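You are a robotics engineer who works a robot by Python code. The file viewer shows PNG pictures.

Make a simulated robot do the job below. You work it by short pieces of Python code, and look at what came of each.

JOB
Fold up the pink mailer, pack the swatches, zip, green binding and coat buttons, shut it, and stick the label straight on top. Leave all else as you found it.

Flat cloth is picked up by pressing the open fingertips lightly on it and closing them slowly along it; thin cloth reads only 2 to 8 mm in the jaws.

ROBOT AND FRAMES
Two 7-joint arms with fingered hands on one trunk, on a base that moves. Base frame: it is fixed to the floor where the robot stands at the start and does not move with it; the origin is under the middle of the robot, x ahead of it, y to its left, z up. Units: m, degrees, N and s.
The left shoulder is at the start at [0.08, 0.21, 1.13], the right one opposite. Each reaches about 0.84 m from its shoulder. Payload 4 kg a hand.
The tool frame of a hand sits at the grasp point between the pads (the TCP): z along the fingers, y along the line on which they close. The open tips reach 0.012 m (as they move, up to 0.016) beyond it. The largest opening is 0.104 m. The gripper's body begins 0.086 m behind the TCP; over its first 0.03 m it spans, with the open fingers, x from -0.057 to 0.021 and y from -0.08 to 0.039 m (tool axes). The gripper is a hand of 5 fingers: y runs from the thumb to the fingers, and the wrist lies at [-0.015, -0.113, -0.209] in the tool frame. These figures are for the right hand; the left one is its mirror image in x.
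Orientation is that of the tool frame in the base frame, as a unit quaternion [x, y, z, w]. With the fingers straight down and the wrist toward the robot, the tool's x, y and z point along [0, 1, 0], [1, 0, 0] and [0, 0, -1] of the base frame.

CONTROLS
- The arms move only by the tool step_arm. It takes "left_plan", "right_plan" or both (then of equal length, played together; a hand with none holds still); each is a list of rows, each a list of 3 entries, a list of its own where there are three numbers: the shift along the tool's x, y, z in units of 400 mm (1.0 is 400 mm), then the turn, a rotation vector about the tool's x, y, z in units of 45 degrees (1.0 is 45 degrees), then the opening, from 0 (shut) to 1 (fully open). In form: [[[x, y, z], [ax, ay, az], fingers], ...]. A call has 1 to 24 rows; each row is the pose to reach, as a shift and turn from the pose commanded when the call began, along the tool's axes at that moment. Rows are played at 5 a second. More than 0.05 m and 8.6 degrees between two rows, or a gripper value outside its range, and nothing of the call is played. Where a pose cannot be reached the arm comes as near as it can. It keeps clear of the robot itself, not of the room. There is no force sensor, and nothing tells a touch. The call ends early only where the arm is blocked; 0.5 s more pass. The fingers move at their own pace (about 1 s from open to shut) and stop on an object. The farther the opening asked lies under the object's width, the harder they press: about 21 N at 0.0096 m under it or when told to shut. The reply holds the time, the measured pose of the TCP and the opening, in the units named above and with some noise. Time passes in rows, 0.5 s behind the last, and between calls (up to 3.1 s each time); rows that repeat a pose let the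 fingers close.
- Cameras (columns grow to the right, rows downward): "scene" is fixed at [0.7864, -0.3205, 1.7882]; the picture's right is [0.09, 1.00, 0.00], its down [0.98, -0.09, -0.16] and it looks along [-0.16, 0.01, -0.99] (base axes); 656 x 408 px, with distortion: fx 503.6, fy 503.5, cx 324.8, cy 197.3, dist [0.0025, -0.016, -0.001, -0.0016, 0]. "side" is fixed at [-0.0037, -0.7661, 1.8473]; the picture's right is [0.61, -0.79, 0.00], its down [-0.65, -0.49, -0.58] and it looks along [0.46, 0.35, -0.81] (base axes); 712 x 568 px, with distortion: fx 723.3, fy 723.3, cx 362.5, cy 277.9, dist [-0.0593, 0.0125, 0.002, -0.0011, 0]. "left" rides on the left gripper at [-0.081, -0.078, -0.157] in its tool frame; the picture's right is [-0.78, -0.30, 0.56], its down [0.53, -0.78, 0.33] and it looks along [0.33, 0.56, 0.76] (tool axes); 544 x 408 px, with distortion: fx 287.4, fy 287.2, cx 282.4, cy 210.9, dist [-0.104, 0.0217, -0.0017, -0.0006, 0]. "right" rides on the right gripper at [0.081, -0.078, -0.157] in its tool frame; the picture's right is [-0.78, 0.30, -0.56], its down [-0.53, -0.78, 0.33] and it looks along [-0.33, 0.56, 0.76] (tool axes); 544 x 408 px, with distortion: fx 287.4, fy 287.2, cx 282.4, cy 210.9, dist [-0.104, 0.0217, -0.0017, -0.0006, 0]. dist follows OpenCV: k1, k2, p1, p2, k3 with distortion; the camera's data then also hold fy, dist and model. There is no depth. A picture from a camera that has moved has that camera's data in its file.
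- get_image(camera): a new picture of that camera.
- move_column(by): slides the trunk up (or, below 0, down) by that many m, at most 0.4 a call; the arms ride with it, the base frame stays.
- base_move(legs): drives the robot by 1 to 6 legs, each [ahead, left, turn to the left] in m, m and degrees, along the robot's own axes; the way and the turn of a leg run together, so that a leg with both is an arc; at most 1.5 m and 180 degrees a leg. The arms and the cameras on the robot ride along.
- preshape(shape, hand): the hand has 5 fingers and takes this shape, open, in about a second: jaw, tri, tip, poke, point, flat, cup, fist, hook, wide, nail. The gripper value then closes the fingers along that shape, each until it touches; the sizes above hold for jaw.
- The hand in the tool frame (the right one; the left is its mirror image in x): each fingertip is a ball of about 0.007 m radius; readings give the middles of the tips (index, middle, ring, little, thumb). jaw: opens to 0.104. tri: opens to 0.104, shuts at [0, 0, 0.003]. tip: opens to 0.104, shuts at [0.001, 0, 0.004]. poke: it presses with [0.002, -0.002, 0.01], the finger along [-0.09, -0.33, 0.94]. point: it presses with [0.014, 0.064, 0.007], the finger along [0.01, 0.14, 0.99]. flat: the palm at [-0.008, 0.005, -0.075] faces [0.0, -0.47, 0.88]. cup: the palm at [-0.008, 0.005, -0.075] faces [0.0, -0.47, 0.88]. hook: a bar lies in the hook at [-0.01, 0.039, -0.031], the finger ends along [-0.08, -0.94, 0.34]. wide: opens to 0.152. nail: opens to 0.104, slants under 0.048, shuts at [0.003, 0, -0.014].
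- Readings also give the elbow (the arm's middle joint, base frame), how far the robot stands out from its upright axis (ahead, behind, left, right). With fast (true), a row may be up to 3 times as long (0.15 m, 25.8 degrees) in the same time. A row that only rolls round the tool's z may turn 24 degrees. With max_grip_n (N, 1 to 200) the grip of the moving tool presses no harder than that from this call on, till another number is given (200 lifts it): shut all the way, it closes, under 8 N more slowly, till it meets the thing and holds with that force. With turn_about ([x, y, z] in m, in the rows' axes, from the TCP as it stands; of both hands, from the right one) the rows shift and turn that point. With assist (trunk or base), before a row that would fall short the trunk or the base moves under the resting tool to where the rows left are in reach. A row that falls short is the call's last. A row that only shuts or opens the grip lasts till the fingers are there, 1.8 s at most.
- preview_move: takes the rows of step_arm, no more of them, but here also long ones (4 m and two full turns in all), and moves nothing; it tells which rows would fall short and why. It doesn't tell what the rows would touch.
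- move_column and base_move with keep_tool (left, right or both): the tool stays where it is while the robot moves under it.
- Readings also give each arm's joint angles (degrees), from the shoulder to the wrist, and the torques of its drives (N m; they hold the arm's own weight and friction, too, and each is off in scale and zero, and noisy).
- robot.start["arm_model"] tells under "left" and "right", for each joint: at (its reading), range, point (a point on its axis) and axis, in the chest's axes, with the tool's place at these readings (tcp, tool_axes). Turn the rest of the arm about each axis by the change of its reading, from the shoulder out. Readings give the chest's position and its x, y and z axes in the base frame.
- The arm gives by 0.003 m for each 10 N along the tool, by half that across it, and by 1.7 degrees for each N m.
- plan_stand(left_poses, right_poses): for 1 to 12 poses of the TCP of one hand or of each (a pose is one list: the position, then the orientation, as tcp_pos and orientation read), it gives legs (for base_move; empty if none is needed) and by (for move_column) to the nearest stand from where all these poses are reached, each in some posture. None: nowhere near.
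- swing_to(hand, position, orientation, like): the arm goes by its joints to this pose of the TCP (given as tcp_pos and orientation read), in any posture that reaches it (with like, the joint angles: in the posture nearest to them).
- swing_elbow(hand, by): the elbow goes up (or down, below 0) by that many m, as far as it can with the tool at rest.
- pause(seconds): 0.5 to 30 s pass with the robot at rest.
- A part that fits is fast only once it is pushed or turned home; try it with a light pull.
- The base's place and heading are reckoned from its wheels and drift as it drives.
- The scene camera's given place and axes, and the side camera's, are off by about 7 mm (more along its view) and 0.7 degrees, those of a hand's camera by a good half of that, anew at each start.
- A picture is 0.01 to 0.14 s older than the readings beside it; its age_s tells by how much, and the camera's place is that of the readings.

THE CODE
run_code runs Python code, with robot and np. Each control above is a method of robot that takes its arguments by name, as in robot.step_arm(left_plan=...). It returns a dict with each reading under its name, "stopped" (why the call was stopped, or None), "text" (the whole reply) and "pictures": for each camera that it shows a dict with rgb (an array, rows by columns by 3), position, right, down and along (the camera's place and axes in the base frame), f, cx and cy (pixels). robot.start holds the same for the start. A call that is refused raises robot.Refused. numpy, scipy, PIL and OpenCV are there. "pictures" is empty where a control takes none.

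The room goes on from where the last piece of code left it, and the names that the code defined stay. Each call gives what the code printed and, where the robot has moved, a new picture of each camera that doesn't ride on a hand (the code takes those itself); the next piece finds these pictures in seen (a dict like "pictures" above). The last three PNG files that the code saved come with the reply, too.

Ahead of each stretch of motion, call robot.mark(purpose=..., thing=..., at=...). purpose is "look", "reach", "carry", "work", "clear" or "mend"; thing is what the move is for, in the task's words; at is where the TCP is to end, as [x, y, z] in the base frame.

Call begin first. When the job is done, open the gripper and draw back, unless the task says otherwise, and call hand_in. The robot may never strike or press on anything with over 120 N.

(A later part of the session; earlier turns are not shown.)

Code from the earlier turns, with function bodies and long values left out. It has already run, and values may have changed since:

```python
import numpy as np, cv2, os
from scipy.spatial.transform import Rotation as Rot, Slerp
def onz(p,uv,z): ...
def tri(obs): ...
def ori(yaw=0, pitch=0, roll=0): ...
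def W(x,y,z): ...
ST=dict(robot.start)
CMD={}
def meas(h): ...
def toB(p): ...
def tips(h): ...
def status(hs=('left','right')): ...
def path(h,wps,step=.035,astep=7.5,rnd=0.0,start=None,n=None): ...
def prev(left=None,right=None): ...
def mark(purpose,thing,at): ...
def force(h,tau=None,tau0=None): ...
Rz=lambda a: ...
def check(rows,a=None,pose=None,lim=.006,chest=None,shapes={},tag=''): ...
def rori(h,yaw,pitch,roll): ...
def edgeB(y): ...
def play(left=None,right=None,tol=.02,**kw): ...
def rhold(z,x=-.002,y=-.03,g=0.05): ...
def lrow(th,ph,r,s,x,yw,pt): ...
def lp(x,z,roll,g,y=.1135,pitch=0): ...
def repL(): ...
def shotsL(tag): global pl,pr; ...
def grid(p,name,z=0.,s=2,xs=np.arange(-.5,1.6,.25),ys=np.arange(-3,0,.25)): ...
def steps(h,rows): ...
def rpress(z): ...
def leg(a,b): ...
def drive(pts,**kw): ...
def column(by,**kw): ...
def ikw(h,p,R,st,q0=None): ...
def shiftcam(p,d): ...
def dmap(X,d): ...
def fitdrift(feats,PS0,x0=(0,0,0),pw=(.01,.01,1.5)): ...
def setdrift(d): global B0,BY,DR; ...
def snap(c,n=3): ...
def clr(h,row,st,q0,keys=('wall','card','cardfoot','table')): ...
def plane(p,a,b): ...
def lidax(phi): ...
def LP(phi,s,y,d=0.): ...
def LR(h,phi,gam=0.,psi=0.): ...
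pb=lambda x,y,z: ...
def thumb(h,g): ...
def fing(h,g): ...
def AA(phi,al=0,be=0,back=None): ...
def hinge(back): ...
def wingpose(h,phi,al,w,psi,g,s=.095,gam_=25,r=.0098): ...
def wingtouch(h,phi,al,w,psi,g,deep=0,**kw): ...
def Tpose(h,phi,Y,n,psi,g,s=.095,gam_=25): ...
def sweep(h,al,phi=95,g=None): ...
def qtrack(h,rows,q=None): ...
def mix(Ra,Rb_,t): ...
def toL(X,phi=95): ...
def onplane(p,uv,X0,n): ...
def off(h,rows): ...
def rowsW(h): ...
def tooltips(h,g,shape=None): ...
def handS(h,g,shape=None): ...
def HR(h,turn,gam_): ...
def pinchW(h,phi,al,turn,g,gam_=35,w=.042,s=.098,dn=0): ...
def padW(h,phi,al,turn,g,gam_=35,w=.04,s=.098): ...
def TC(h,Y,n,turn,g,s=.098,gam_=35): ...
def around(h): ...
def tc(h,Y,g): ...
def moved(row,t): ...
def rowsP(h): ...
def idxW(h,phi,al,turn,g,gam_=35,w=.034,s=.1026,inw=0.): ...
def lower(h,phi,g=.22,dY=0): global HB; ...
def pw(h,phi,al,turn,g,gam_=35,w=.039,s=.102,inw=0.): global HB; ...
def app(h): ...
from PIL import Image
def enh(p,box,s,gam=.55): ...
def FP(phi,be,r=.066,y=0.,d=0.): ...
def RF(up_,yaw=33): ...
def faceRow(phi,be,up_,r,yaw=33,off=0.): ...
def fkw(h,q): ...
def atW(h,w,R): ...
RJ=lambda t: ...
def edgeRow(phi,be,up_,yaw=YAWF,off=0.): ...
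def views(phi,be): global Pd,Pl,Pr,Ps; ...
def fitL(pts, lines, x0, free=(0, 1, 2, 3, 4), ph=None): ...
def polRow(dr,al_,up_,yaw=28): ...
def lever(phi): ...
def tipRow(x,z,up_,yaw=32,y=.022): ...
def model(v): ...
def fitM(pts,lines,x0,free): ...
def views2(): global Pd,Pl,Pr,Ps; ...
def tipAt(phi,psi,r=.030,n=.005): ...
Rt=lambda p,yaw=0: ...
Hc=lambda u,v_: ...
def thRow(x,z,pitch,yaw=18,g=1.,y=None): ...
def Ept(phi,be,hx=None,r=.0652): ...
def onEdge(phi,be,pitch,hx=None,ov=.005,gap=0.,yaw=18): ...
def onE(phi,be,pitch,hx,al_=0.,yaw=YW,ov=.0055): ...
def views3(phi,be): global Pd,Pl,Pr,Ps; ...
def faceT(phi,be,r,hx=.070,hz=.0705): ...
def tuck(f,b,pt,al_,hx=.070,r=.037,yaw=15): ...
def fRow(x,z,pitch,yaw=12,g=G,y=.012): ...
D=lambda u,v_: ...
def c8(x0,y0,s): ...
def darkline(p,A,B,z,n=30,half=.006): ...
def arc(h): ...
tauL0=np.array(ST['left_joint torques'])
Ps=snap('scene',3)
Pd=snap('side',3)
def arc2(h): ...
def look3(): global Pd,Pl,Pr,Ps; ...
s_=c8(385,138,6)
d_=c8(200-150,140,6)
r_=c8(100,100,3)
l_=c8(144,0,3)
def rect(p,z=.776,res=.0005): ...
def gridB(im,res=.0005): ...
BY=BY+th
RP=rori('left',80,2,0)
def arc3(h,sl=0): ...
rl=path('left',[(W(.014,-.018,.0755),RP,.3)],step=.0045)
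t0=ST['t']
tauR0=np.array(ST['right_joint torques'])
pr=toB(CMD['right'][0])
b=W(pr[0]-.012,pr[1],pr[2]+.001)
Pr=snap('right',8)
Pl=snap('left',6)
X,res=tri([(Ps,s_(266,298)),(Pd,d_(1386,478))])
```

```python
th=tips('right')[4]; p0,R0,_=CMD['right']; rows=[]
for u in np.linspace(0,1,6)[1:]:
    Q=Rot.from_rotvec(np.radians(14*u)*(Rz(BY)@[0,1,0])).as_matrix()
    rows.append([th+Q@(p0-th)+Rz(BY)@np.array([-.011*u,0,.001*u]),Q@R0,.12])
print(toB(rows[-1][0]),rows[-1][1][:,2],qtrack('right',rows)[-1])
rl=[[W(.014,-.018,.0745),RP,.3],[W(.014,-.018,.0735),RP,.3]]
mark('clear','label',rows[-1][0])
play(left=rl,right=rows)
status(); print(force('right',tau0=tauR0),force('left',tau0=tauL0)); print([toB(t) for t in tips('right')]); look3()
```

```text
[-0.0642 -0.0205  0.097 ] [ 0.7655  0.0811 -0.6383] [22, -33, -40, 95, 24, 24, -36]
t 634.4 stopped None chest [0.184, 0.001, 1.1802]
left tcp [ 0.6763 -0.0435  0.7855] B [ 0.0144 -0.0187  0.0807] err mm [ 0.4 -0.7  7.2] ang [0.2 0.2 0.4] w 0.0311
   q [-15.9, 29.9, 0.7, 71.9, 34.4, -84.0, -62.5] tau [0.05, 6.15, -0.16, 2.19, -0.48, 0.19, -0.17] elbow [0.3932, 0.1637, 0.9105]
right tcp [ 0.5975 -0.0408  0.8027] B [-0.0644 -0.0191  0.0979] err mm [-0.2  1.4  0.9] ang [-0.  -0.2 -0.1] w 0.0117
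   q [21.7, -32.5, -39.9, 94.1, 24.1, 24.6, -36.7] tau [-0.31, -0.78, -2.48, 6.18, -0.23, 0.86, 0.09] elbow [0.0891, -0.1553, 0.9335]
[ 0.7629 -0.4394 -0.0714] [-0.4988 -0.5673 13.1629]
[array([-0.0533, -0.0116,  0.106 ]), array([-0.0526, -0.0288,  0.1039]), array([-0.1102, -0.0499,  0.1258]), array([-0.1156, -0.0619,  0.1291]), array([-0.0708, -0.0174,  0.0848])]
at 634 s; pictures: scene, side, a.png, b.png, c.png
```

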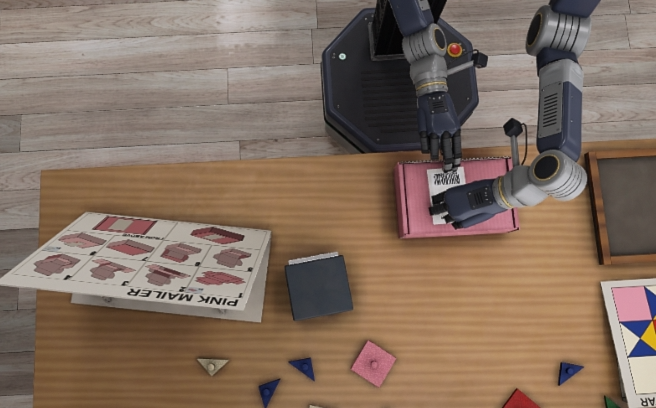

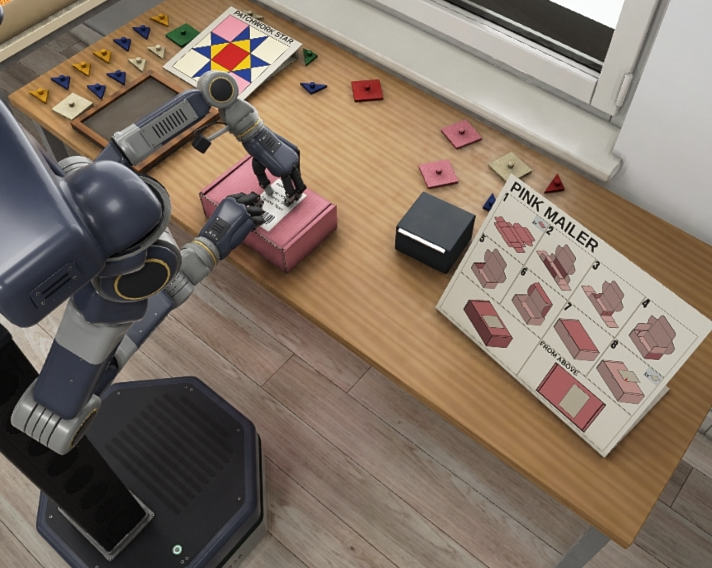

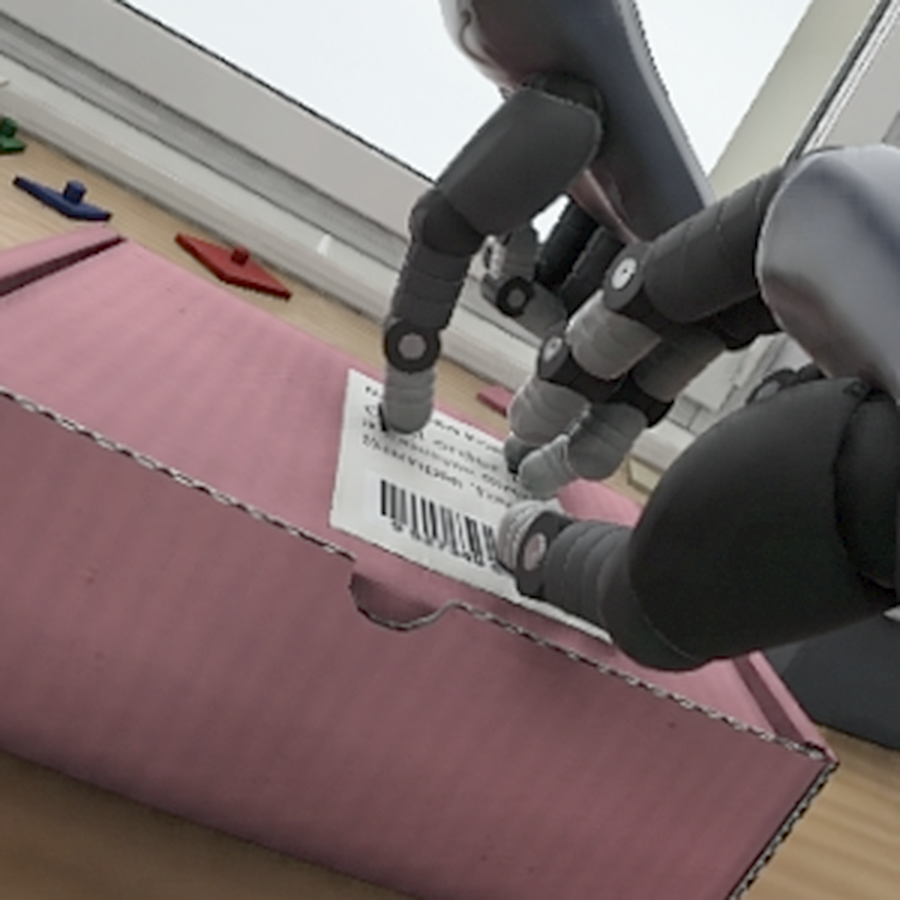

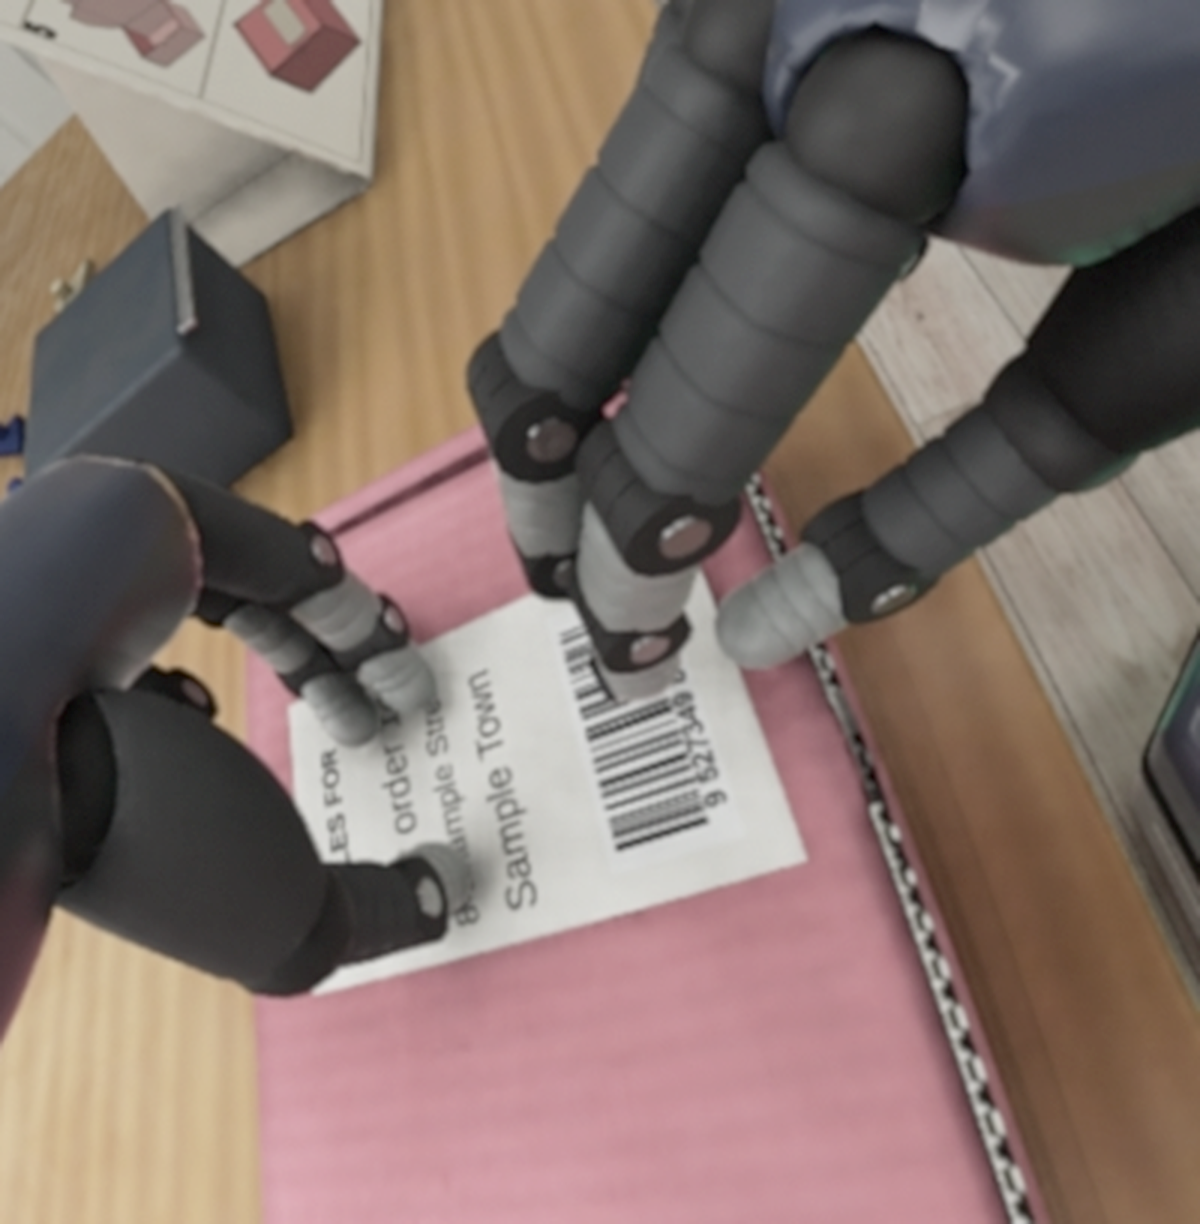

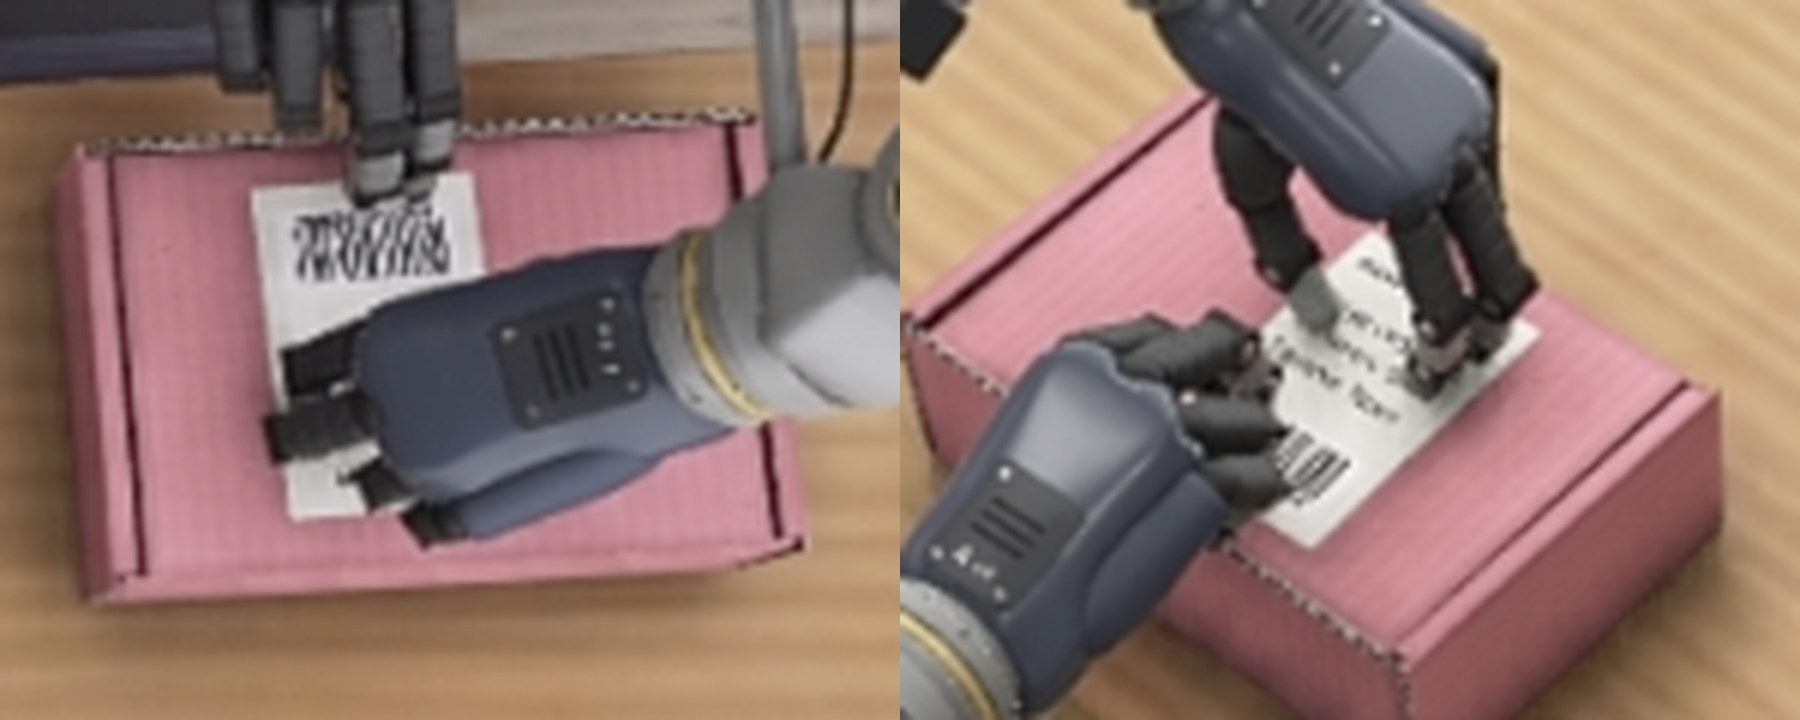

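```python
old=np.array([toB(onz(Ps,s_(*uv),.776))[:2] for uv in ((79,157),(124,592),(754,117),(806,547))])
new=np.array([toB(onz(Ps,s_(*uv),.776))[:2] for uv in ((80,148),(120,581),(755,115),(802,543))])
oc=old-old.mean(0); nc=new-new.mean(0); th_=np.degrees(np.arctan2((oc[:,0]*nc[:,1]-oc[:,1]*nc[:,0]).sum(),(oc*nc).sum())); print(th_,new.mean(0)-old.mean(0))
B0=W(*(new.mean(0)-old.mean(0)),0); BY=BY+th_; print(B0,BY)
for k,o in {'FR':[(Ps,s_(251,188)),(Pd,d_(1310,547))],'RR':[(Ps,s_(288,520)),(Pd,d_(1540,329))],'FL':[(Ps,s_(471,172)),(Pr,r_(330,524))]}.items():
    X,res=tri(o); print(k,toB(X),res)
print(toB(CMD['left'][0]),toB(CMD['right'][0]))
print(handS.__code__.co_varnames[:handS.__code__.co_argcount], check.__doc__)
RH=ori(BY+25,45)
RP=rori('left',80,2,0)
tt=np.array(tooltips('right',0)); off_=RH@tt[4]
print('tips z',((tt@RH.T)[:,2]*1000).round(1))
HR_=W(-.035,-.113,.071+.007)-off_; print(toB(HR_))
rr=path('right',[(W(-.066,-.07,.108),mix(CMD['right'][1],RH,.6),0),(HR_+[0,0,.018],RH,0),(HR_,RH,0)],step=.02,rnd=.7)
print(qtrack('right',rr))
for x in (-.048,-.02,.01):
  for g in (.3,.55):
    try: print(x,g,check({'left':[W(x,-.019,.079),RP,g],'right':[HR_,RH,0]},lim=.03))
    except Exception as e: print('err',e); break
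```

```text
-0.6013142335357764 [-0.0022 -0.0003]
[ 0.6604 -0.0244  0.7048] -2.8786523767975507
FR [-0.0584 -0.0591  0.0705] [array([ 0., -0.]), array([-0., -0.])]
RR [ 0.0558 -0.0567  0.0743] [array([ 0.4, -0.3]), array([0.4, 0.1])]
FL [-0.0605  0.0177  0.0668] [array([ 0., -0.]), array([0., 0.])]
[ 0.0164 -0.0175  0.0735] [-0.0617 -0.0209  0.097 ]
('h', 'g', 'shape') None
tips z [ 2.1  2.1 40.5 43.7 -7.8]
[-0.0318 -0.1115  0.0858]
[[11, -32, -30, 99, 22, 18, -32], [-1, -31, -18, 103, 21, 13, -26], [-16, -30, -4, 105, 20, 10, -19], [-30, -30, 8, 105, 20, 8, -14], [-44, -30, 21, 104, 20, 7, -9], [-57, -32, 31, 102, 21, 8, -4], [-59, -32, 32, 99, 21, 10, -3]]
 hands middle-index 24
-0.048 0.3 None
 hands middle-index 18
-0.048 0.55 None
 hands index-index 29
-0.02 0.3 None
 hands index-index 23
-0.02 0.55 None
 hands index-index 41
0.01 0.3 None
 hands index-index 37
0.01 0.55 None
at 634 s; pictures: none, as the robot has not moved
```

```python
RH=ori(BY+18,54); off_=RH@tt[4]
HR_=W(-.032,-.1125,.071+.007-.0035)-off_; print(toB(HR_))
rr=path('right',[(W(-.06,-.07,.106),mix(CMD['right'][1],RH,.6),0),(HR_+[0,0,.017],RH,0)],step=.02,rnd=.7)
rr+=path('right',[(HR_,RH,0)],step=.006,start=rr[-1])
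print(qtrack('right',rr)[-1]); check({'left':[W(-.048,-.019,.079),RP,.55],'right':[HR_,RH,0]},lim=.03)
mark('reach','pink mailer',HR_)
play(right=rr)
status(); print([toB(t) for t in tips('right')]); look3()
```

```text
[-0.0298 -0.1118  0.0827]
[-33, -26, 15, 92, 6, 24, 1]
 hands middle-index 19
t 636.8 stopped None chest [0.1837, -0.002, 1.1803]
left tcp [ 0.6752 -0.0438  0.7849] B [ 0.0158 -0.0186  0.0801] err mm [-0.7 -1.   6.6] ang [0.3 0.2 0.4] w 0.0309
   q [-16.0, 29.9, 0.7, 71.9, 34.3, -84.0, -62.5] tau [0.06, 5.58, -0.27, 1.46, -0.6, 0.14, -0.18] elbow [0.3995, 0.1647, 0.91]
right tcp [ 0.6238 -0.1364  0.7888] B [-0.0309 -0.1137  0.084 ] err mm [-1.2 -1.8  1.3] ang [ 0.2  0.2 -0.3] w 0.0001
   q [-33.8, -25.8, 15.2, 91.8, 7.1, 23.9, 0.1] tau [0.53, 0.24, 1.32, 6.64, 0.18, 1.16, -0.01] elbow [0.1284, -0.2877, 0.9166]
[array([-0.0306, -0.1029,  0.0835]), array([-0.0257, -0.1213,  0.083 ]), array([-0.0756, -0.1546,  0.1175]), array([-0.0768, -0.1658,  0.1207]), array([-0.0297, -0.1119,  0.0844])]
at 637 s; pictures: scene, side, a.png, b.png, c.png
```

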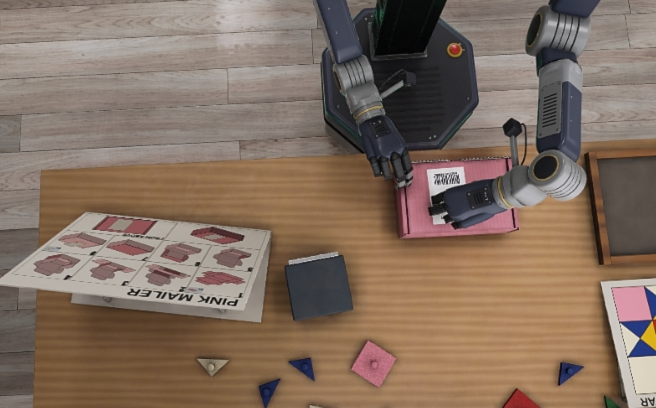

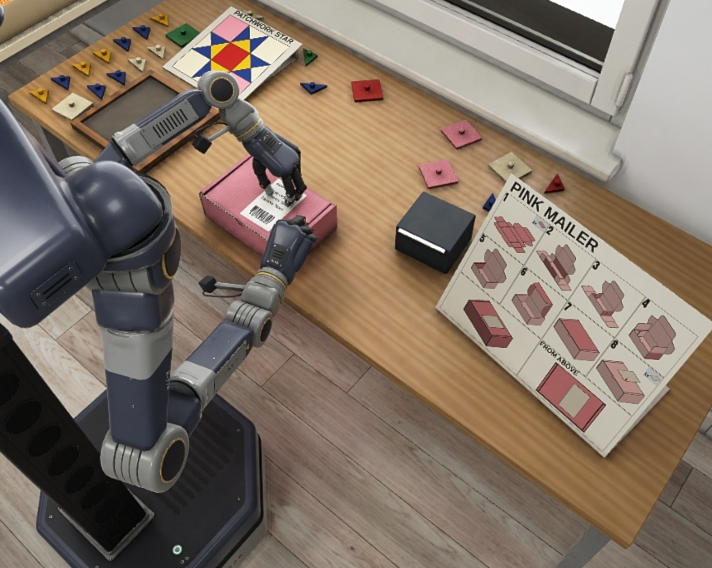

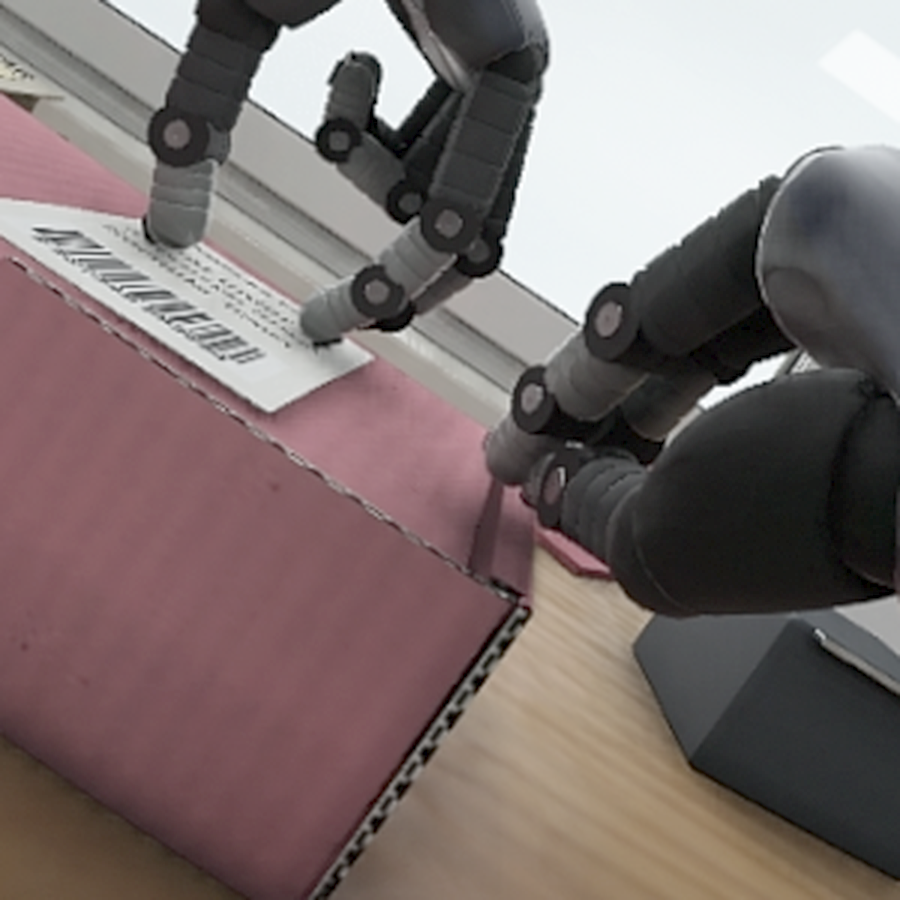

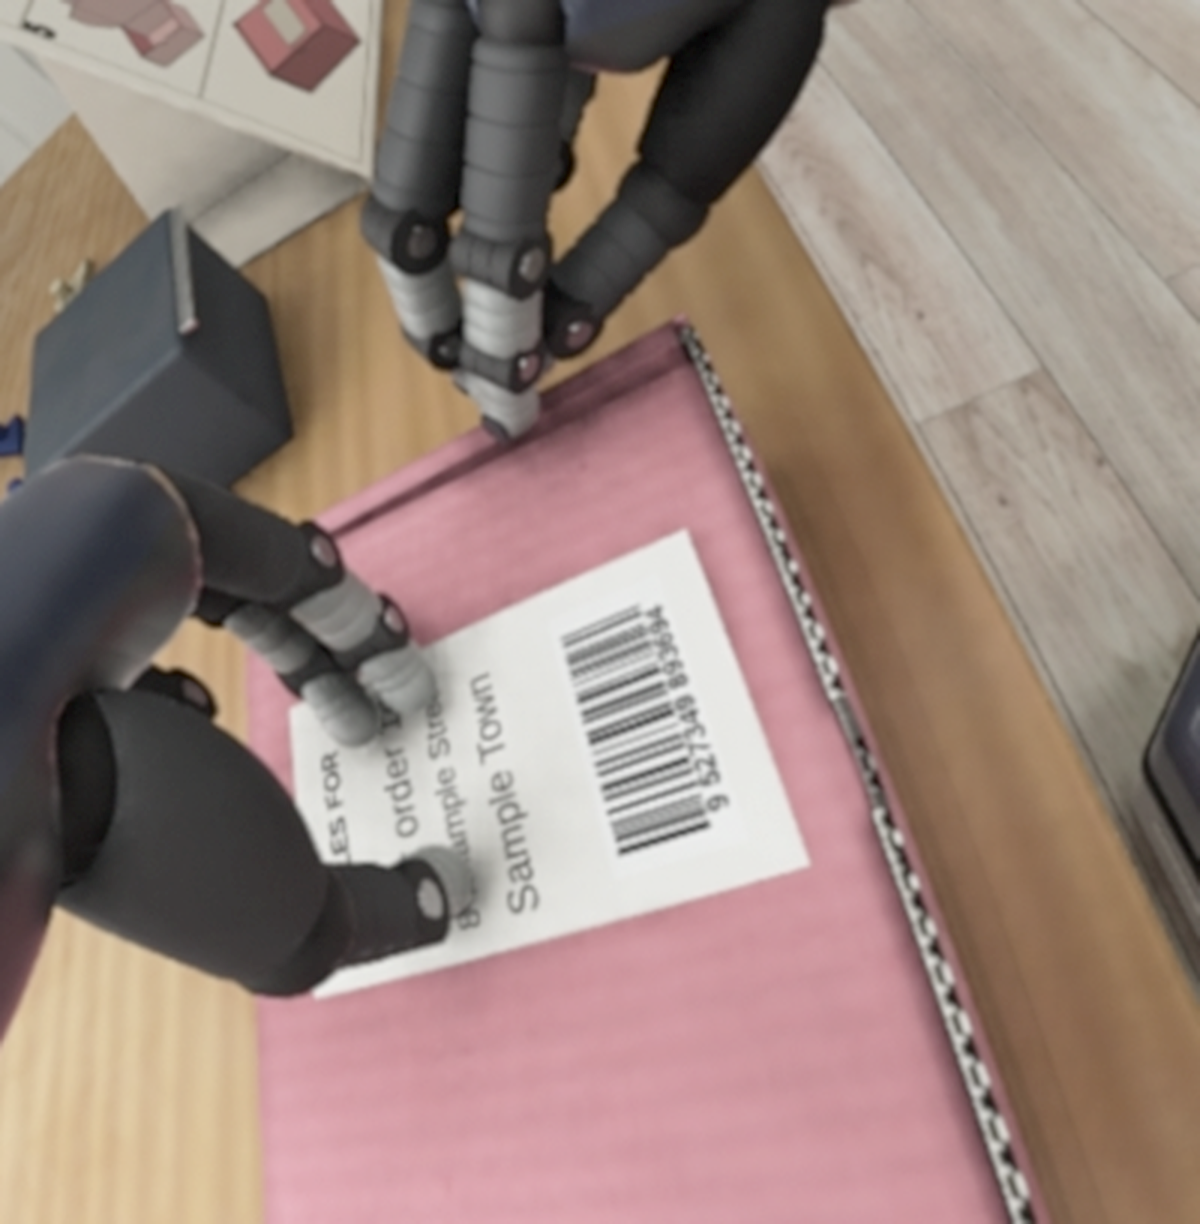

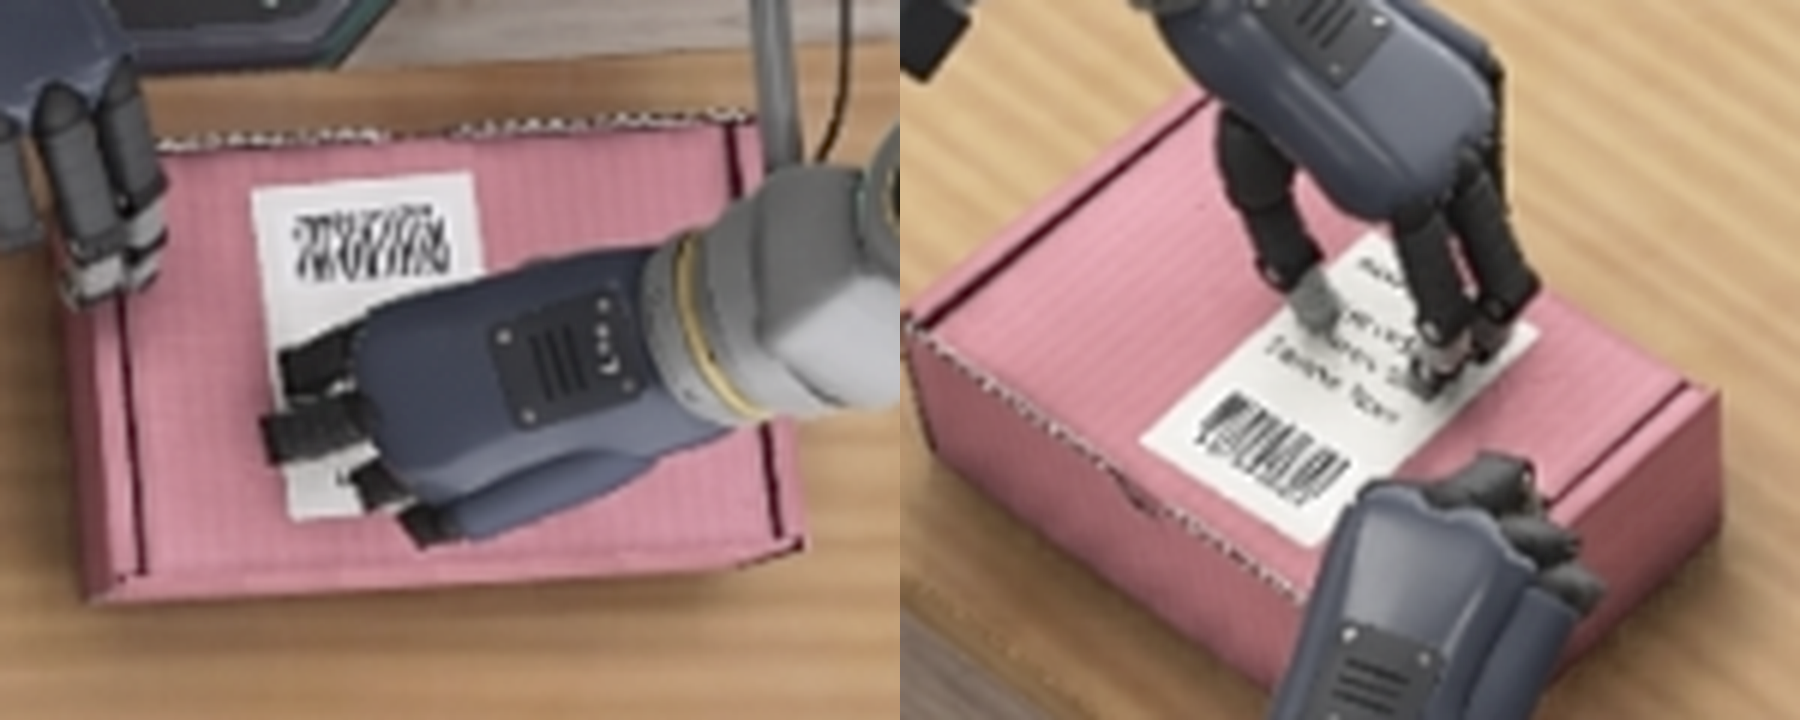

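```python
tauR0=np.array(ST['right_joint torques'])
HR2=CMD['right'][0]+np.array([0,0,-.0105])
rr=path('right',[(HR2,RH,0)],n=3)
zc=lambda x:.0755+(x-.014)*.03
RPc=CMD['left'][1]
a=[W(.0164,-.0185,zc(.016)),RPc,.3]
rl=[CMD['left'],CMD['left'],a]+path('left',[(W(-.046,-.02,zc(-.046)),RP,.3)],step=.008,start=a)
mark('work','label',rl[-1][0])
play(left=rl,right=rr)
status(); print(force('right',tau0=tauR0),force('left',tau0=tauL0)); print([toB(t) for t in tips('left')]); look3()
```

```text
t 639.5 stopped None chest [0.184, -0.0018, 1.1803]
left tcp [ 0.614  -0.0429  0.7829] B [-0.0454 -0.0208  0.0781] err mm [ 0.6 -0.8  4.4] ang [ 0.2 -0.1  0.2] w 0.0314
   q [-17.9, 19.3, -0.5, 86.1, 33.8, -85.4, -58.5] tau [-1.28, 4.94, -0.71, 3.63, 0.34, -0.46, 0.15] elbow [0.349, 0.1805, 0.8904]
right tcp [ 0.6249 -0.1356  0.7812] B [-0.0298 -0.1128  0.0764] err mm [-0.1 -1.   4.2] ang [ 0.4 -0.2 -0.1] w 0.0001
   q [-34.0, -25.1, 15.3, 89.8, 7.0, 25.7, 0.3] tau [0.48, -0.98, 0.61, 4.2, 0.06, -0.13, -0.1] elbow [0.128, -0.2848, 0.919]
[-1.2748 -1.0494  5.2968] [ 6.9635 -2.0853  8.6567]
[array([-0.0497, -0.0451,  0.0747]), array([-0.0329, -0.0408,  0.0743]), array([-0.0224, -0.0071,  0.1324]), array([-0.0099, -0.005 ,  0.1403]), array([-0.0508,  0.0023,  0.0745])]
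at 640 s; pictures: scene, side, a.png, b.png, c.png
```

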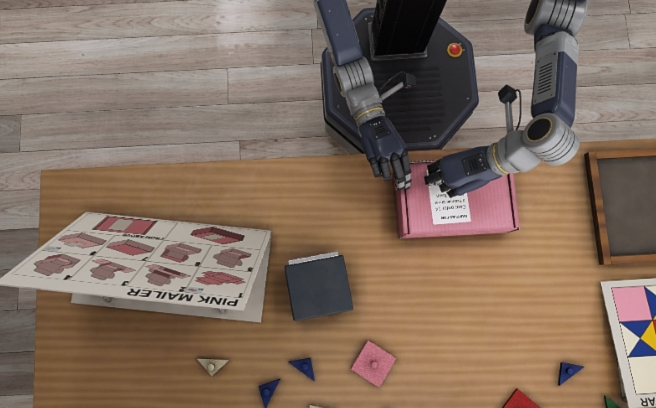

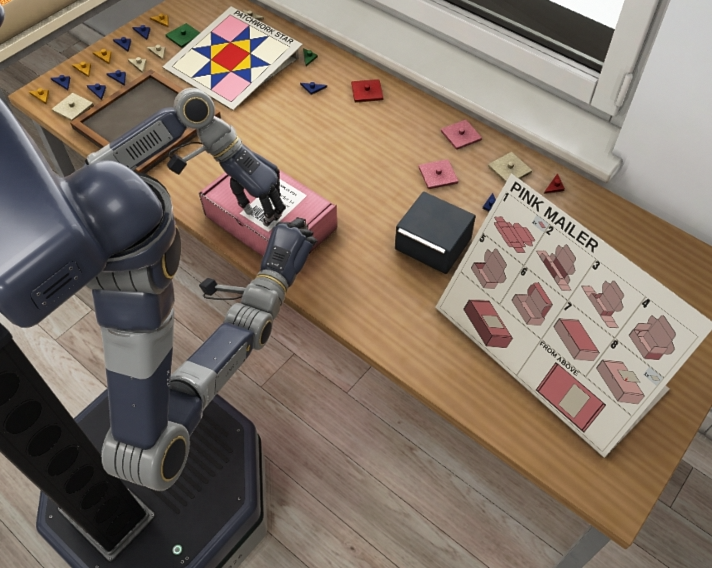

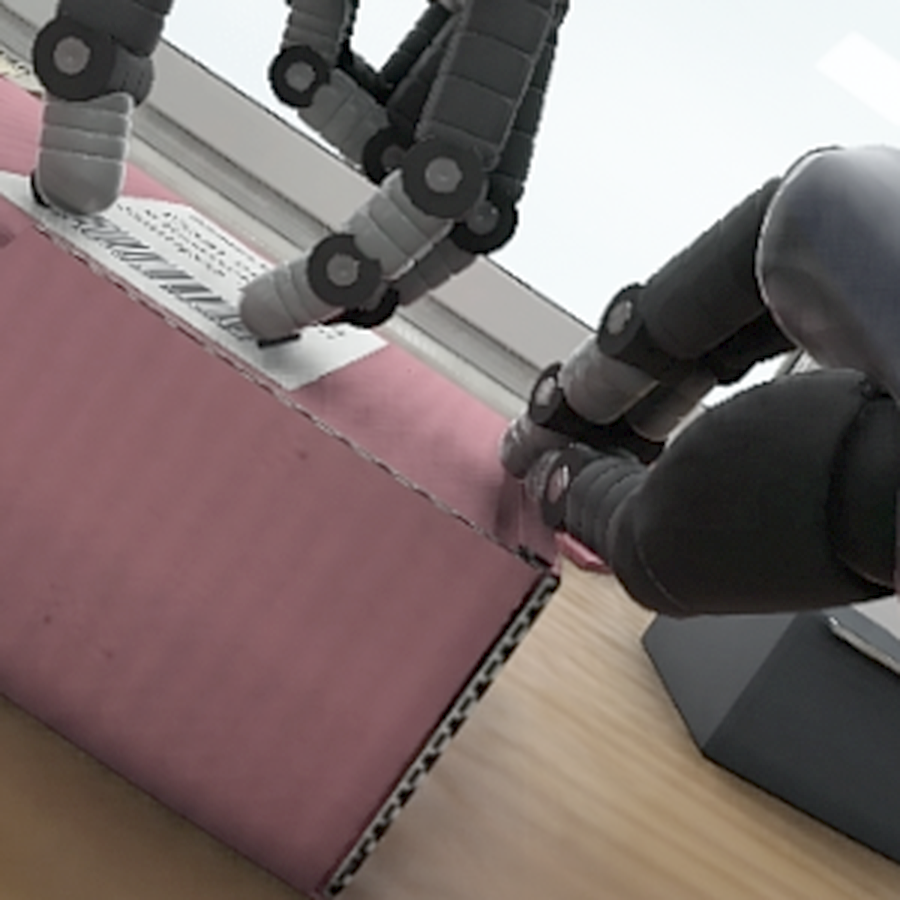

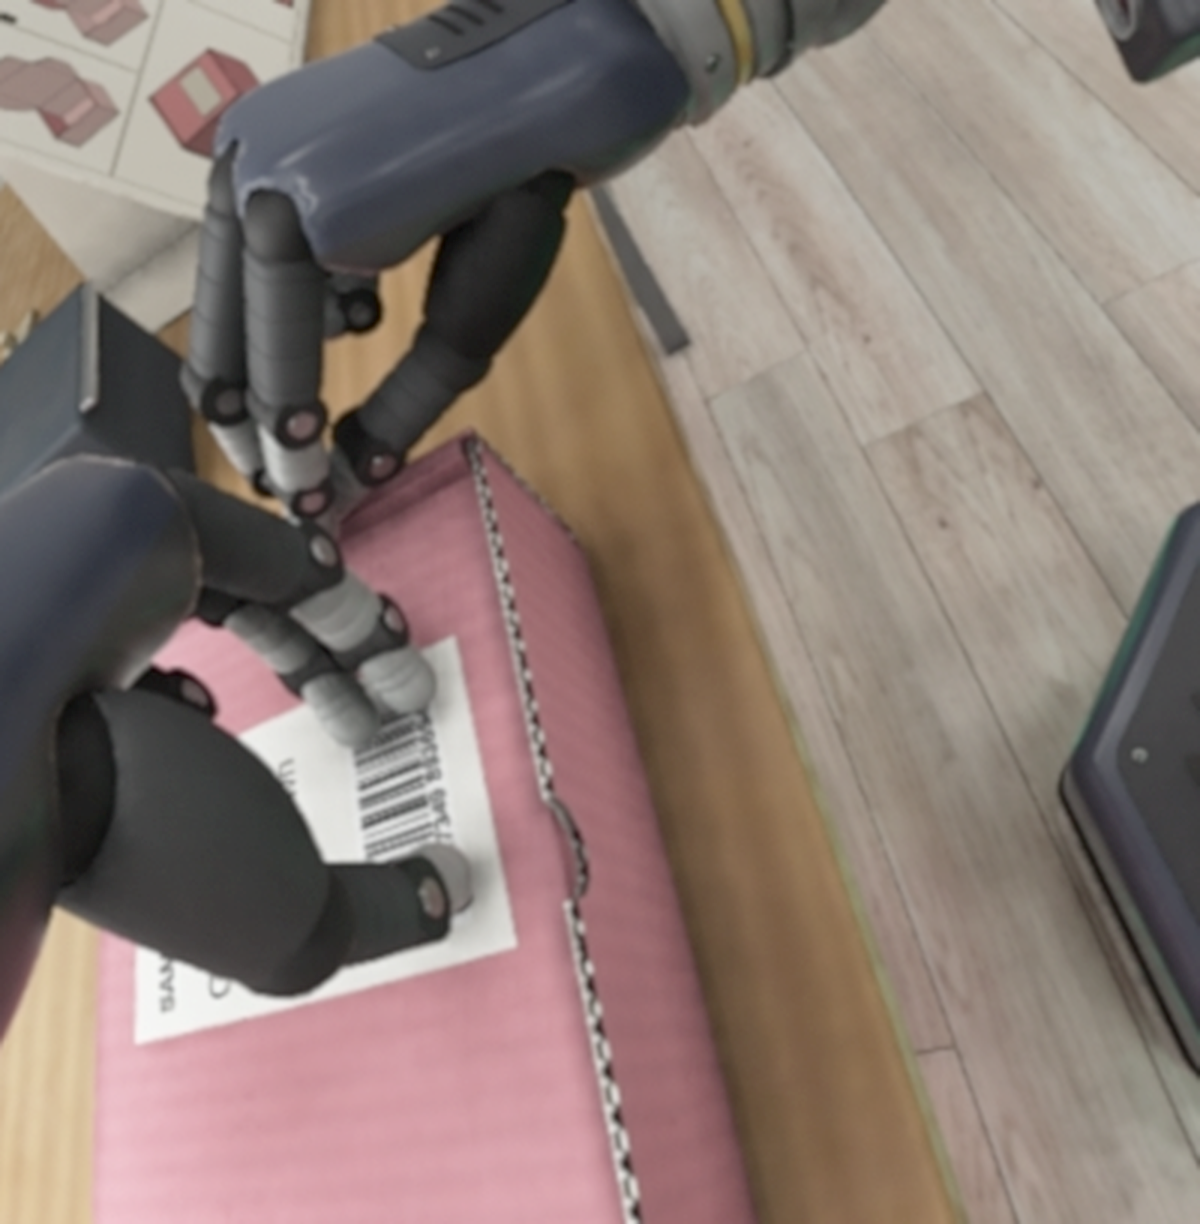

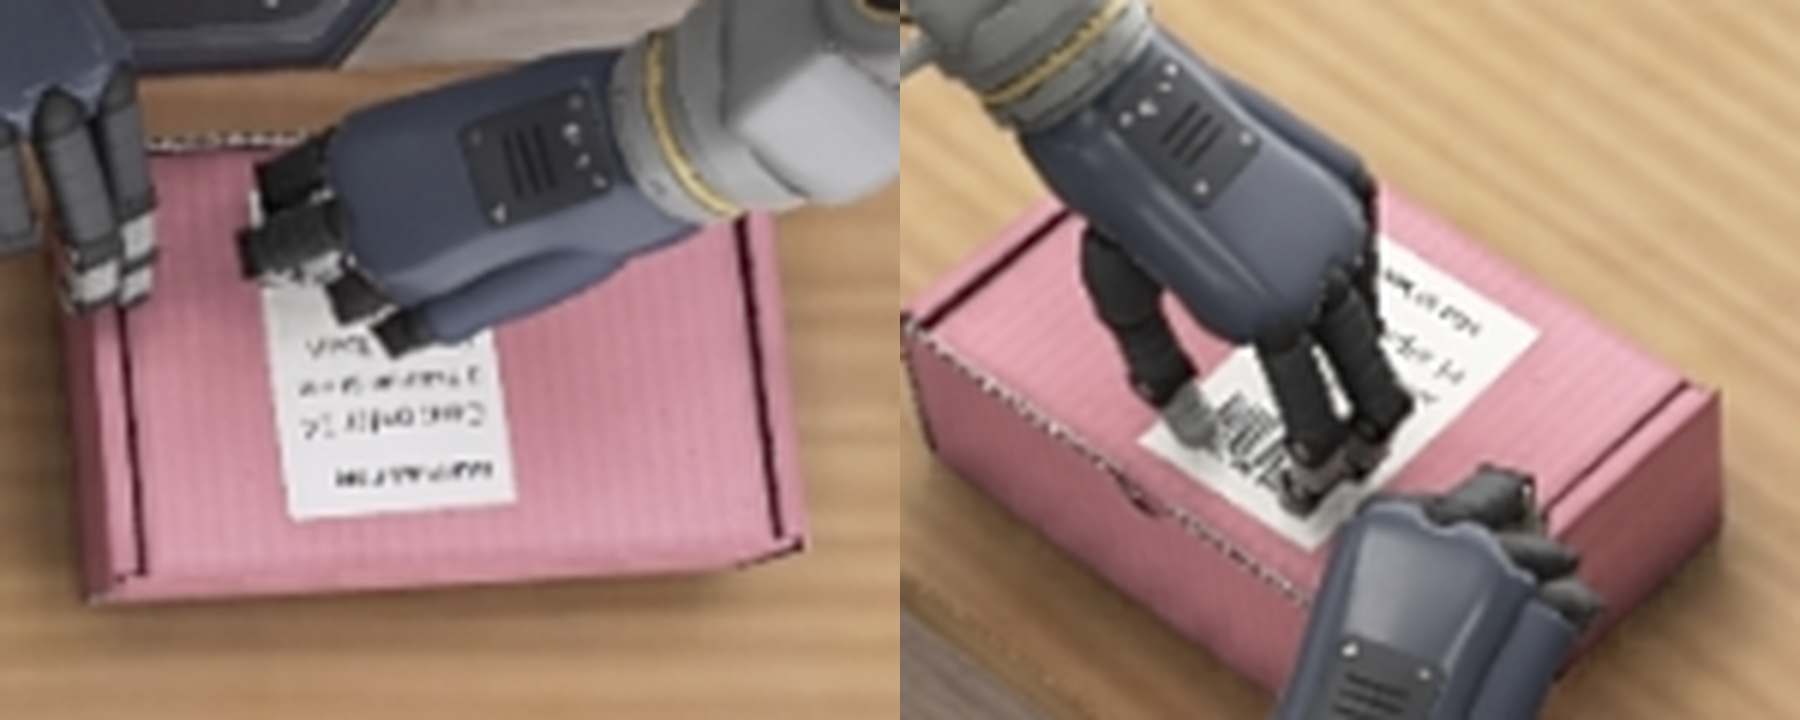

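```python
R98=rori('left',98,2,0)
zc=lambda x:.0735+(x+.046)*.038
def yc(x): return -.0192+x*.022
def P_(x): return W(x,yc(x),zc(x))
w2=[(P_(-.046),RP,.43),(P_(.045),R98,.43)]
r2=path('left',w2[:1],n=2)+path('left',w2[1:],step=.009,start=list(w2[0]))
w3=[(P_(.045),R98,.04),(P_(-.045),RP,.04)]
r3_=path('left',w3[:1],n=3,start=r2[-1])+path('left',w3[1:],step=.009,start=list(w3[0]))
print(len(r2),len(r3_),qtrack('left',r2)[-1],[j['range'] for j in robot.start['arm_model']['left']['joints']] if 'joints' in robot.start['arm_model']['left'] else '')
prev(left=r2)
for r_0 in (r2[1],r2[5],r2[-1]): check({'left':r_0,'right':CMD['right']},lim=.02)
```

```text
13 14 [-14, 43, 0, 50, 39, -90, -83] 
left every row is in reach
left fingertips at the last pose, as now bent (base frame): [[0.69, -0.066, 0.778], [0.708, -0.068, 0.778], [0.73, -0.04, 0.836], [0.742, -0.041, 0.843], [0.707, -0.021, 0.777]]
 hands middle-index 22
 hands index-index 29
 hands index-index 60
at 640 s; pictures: scene, side
```

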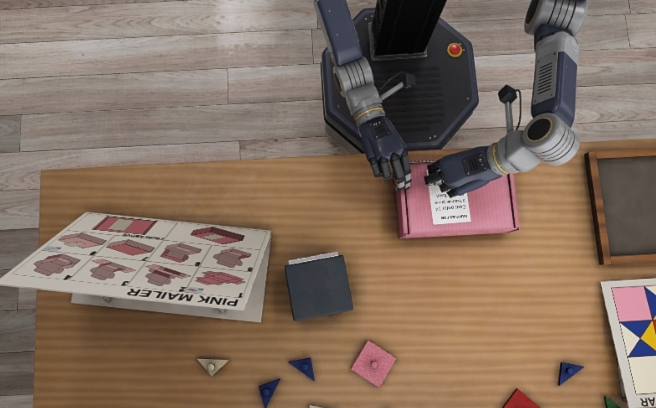

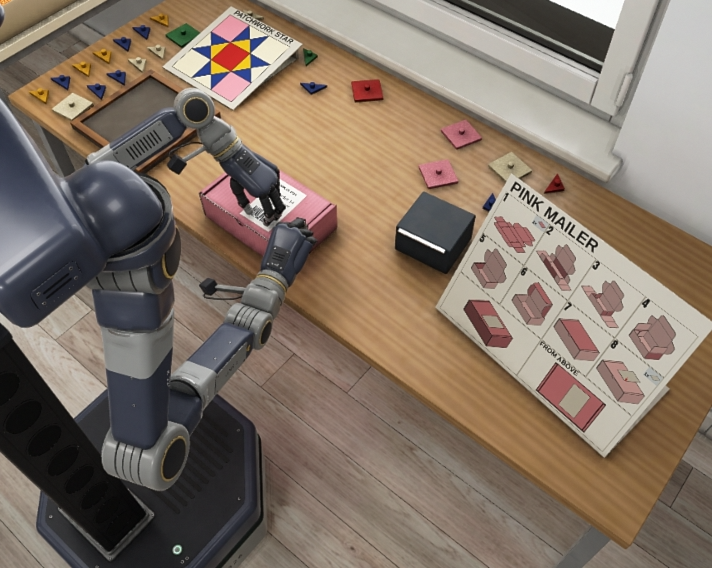

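```python
mark('work','label',r2[-1][0])
play(left=r2)
status(('left',)); print(force('left',tau0=tauL0)); print([toB(t) for t in tips('left')]); look3()
```

```text
t 643.2 stopped None chest [0.1836, -0.0018, 1.1803]
left tcp [ 0.7018 -0.0449  0.7845] B [ 0.0424 -0.0184  0.0797] err mm [-2.6 -0.   2.7] ang [0.2 0.4 0.3] w 0.0429
   q [-13.1, 42.9, -1.8, 51.6, 39.9, -89.8, -81.9] tau [-0.03, 11.66, 0.26, 4.73, 0.14, 1.1, -0.31] elbow [0.4557, 0.1558, 0.9437]
[-3.7888  1.1292  5.41  ]
[array([ 0.0291, -0.0463,  0.0763]), array([ 0.0471, -0.0491,  0.0759]), array([ 0.069 , -0.0125,  0.1337]), array([ 0.0815, -0.0143,  0.1416]), array([0.0468, 0.0089, 0.0766])]
at 643 s; pictures: scene, side, a.png, b.png, c.png
```

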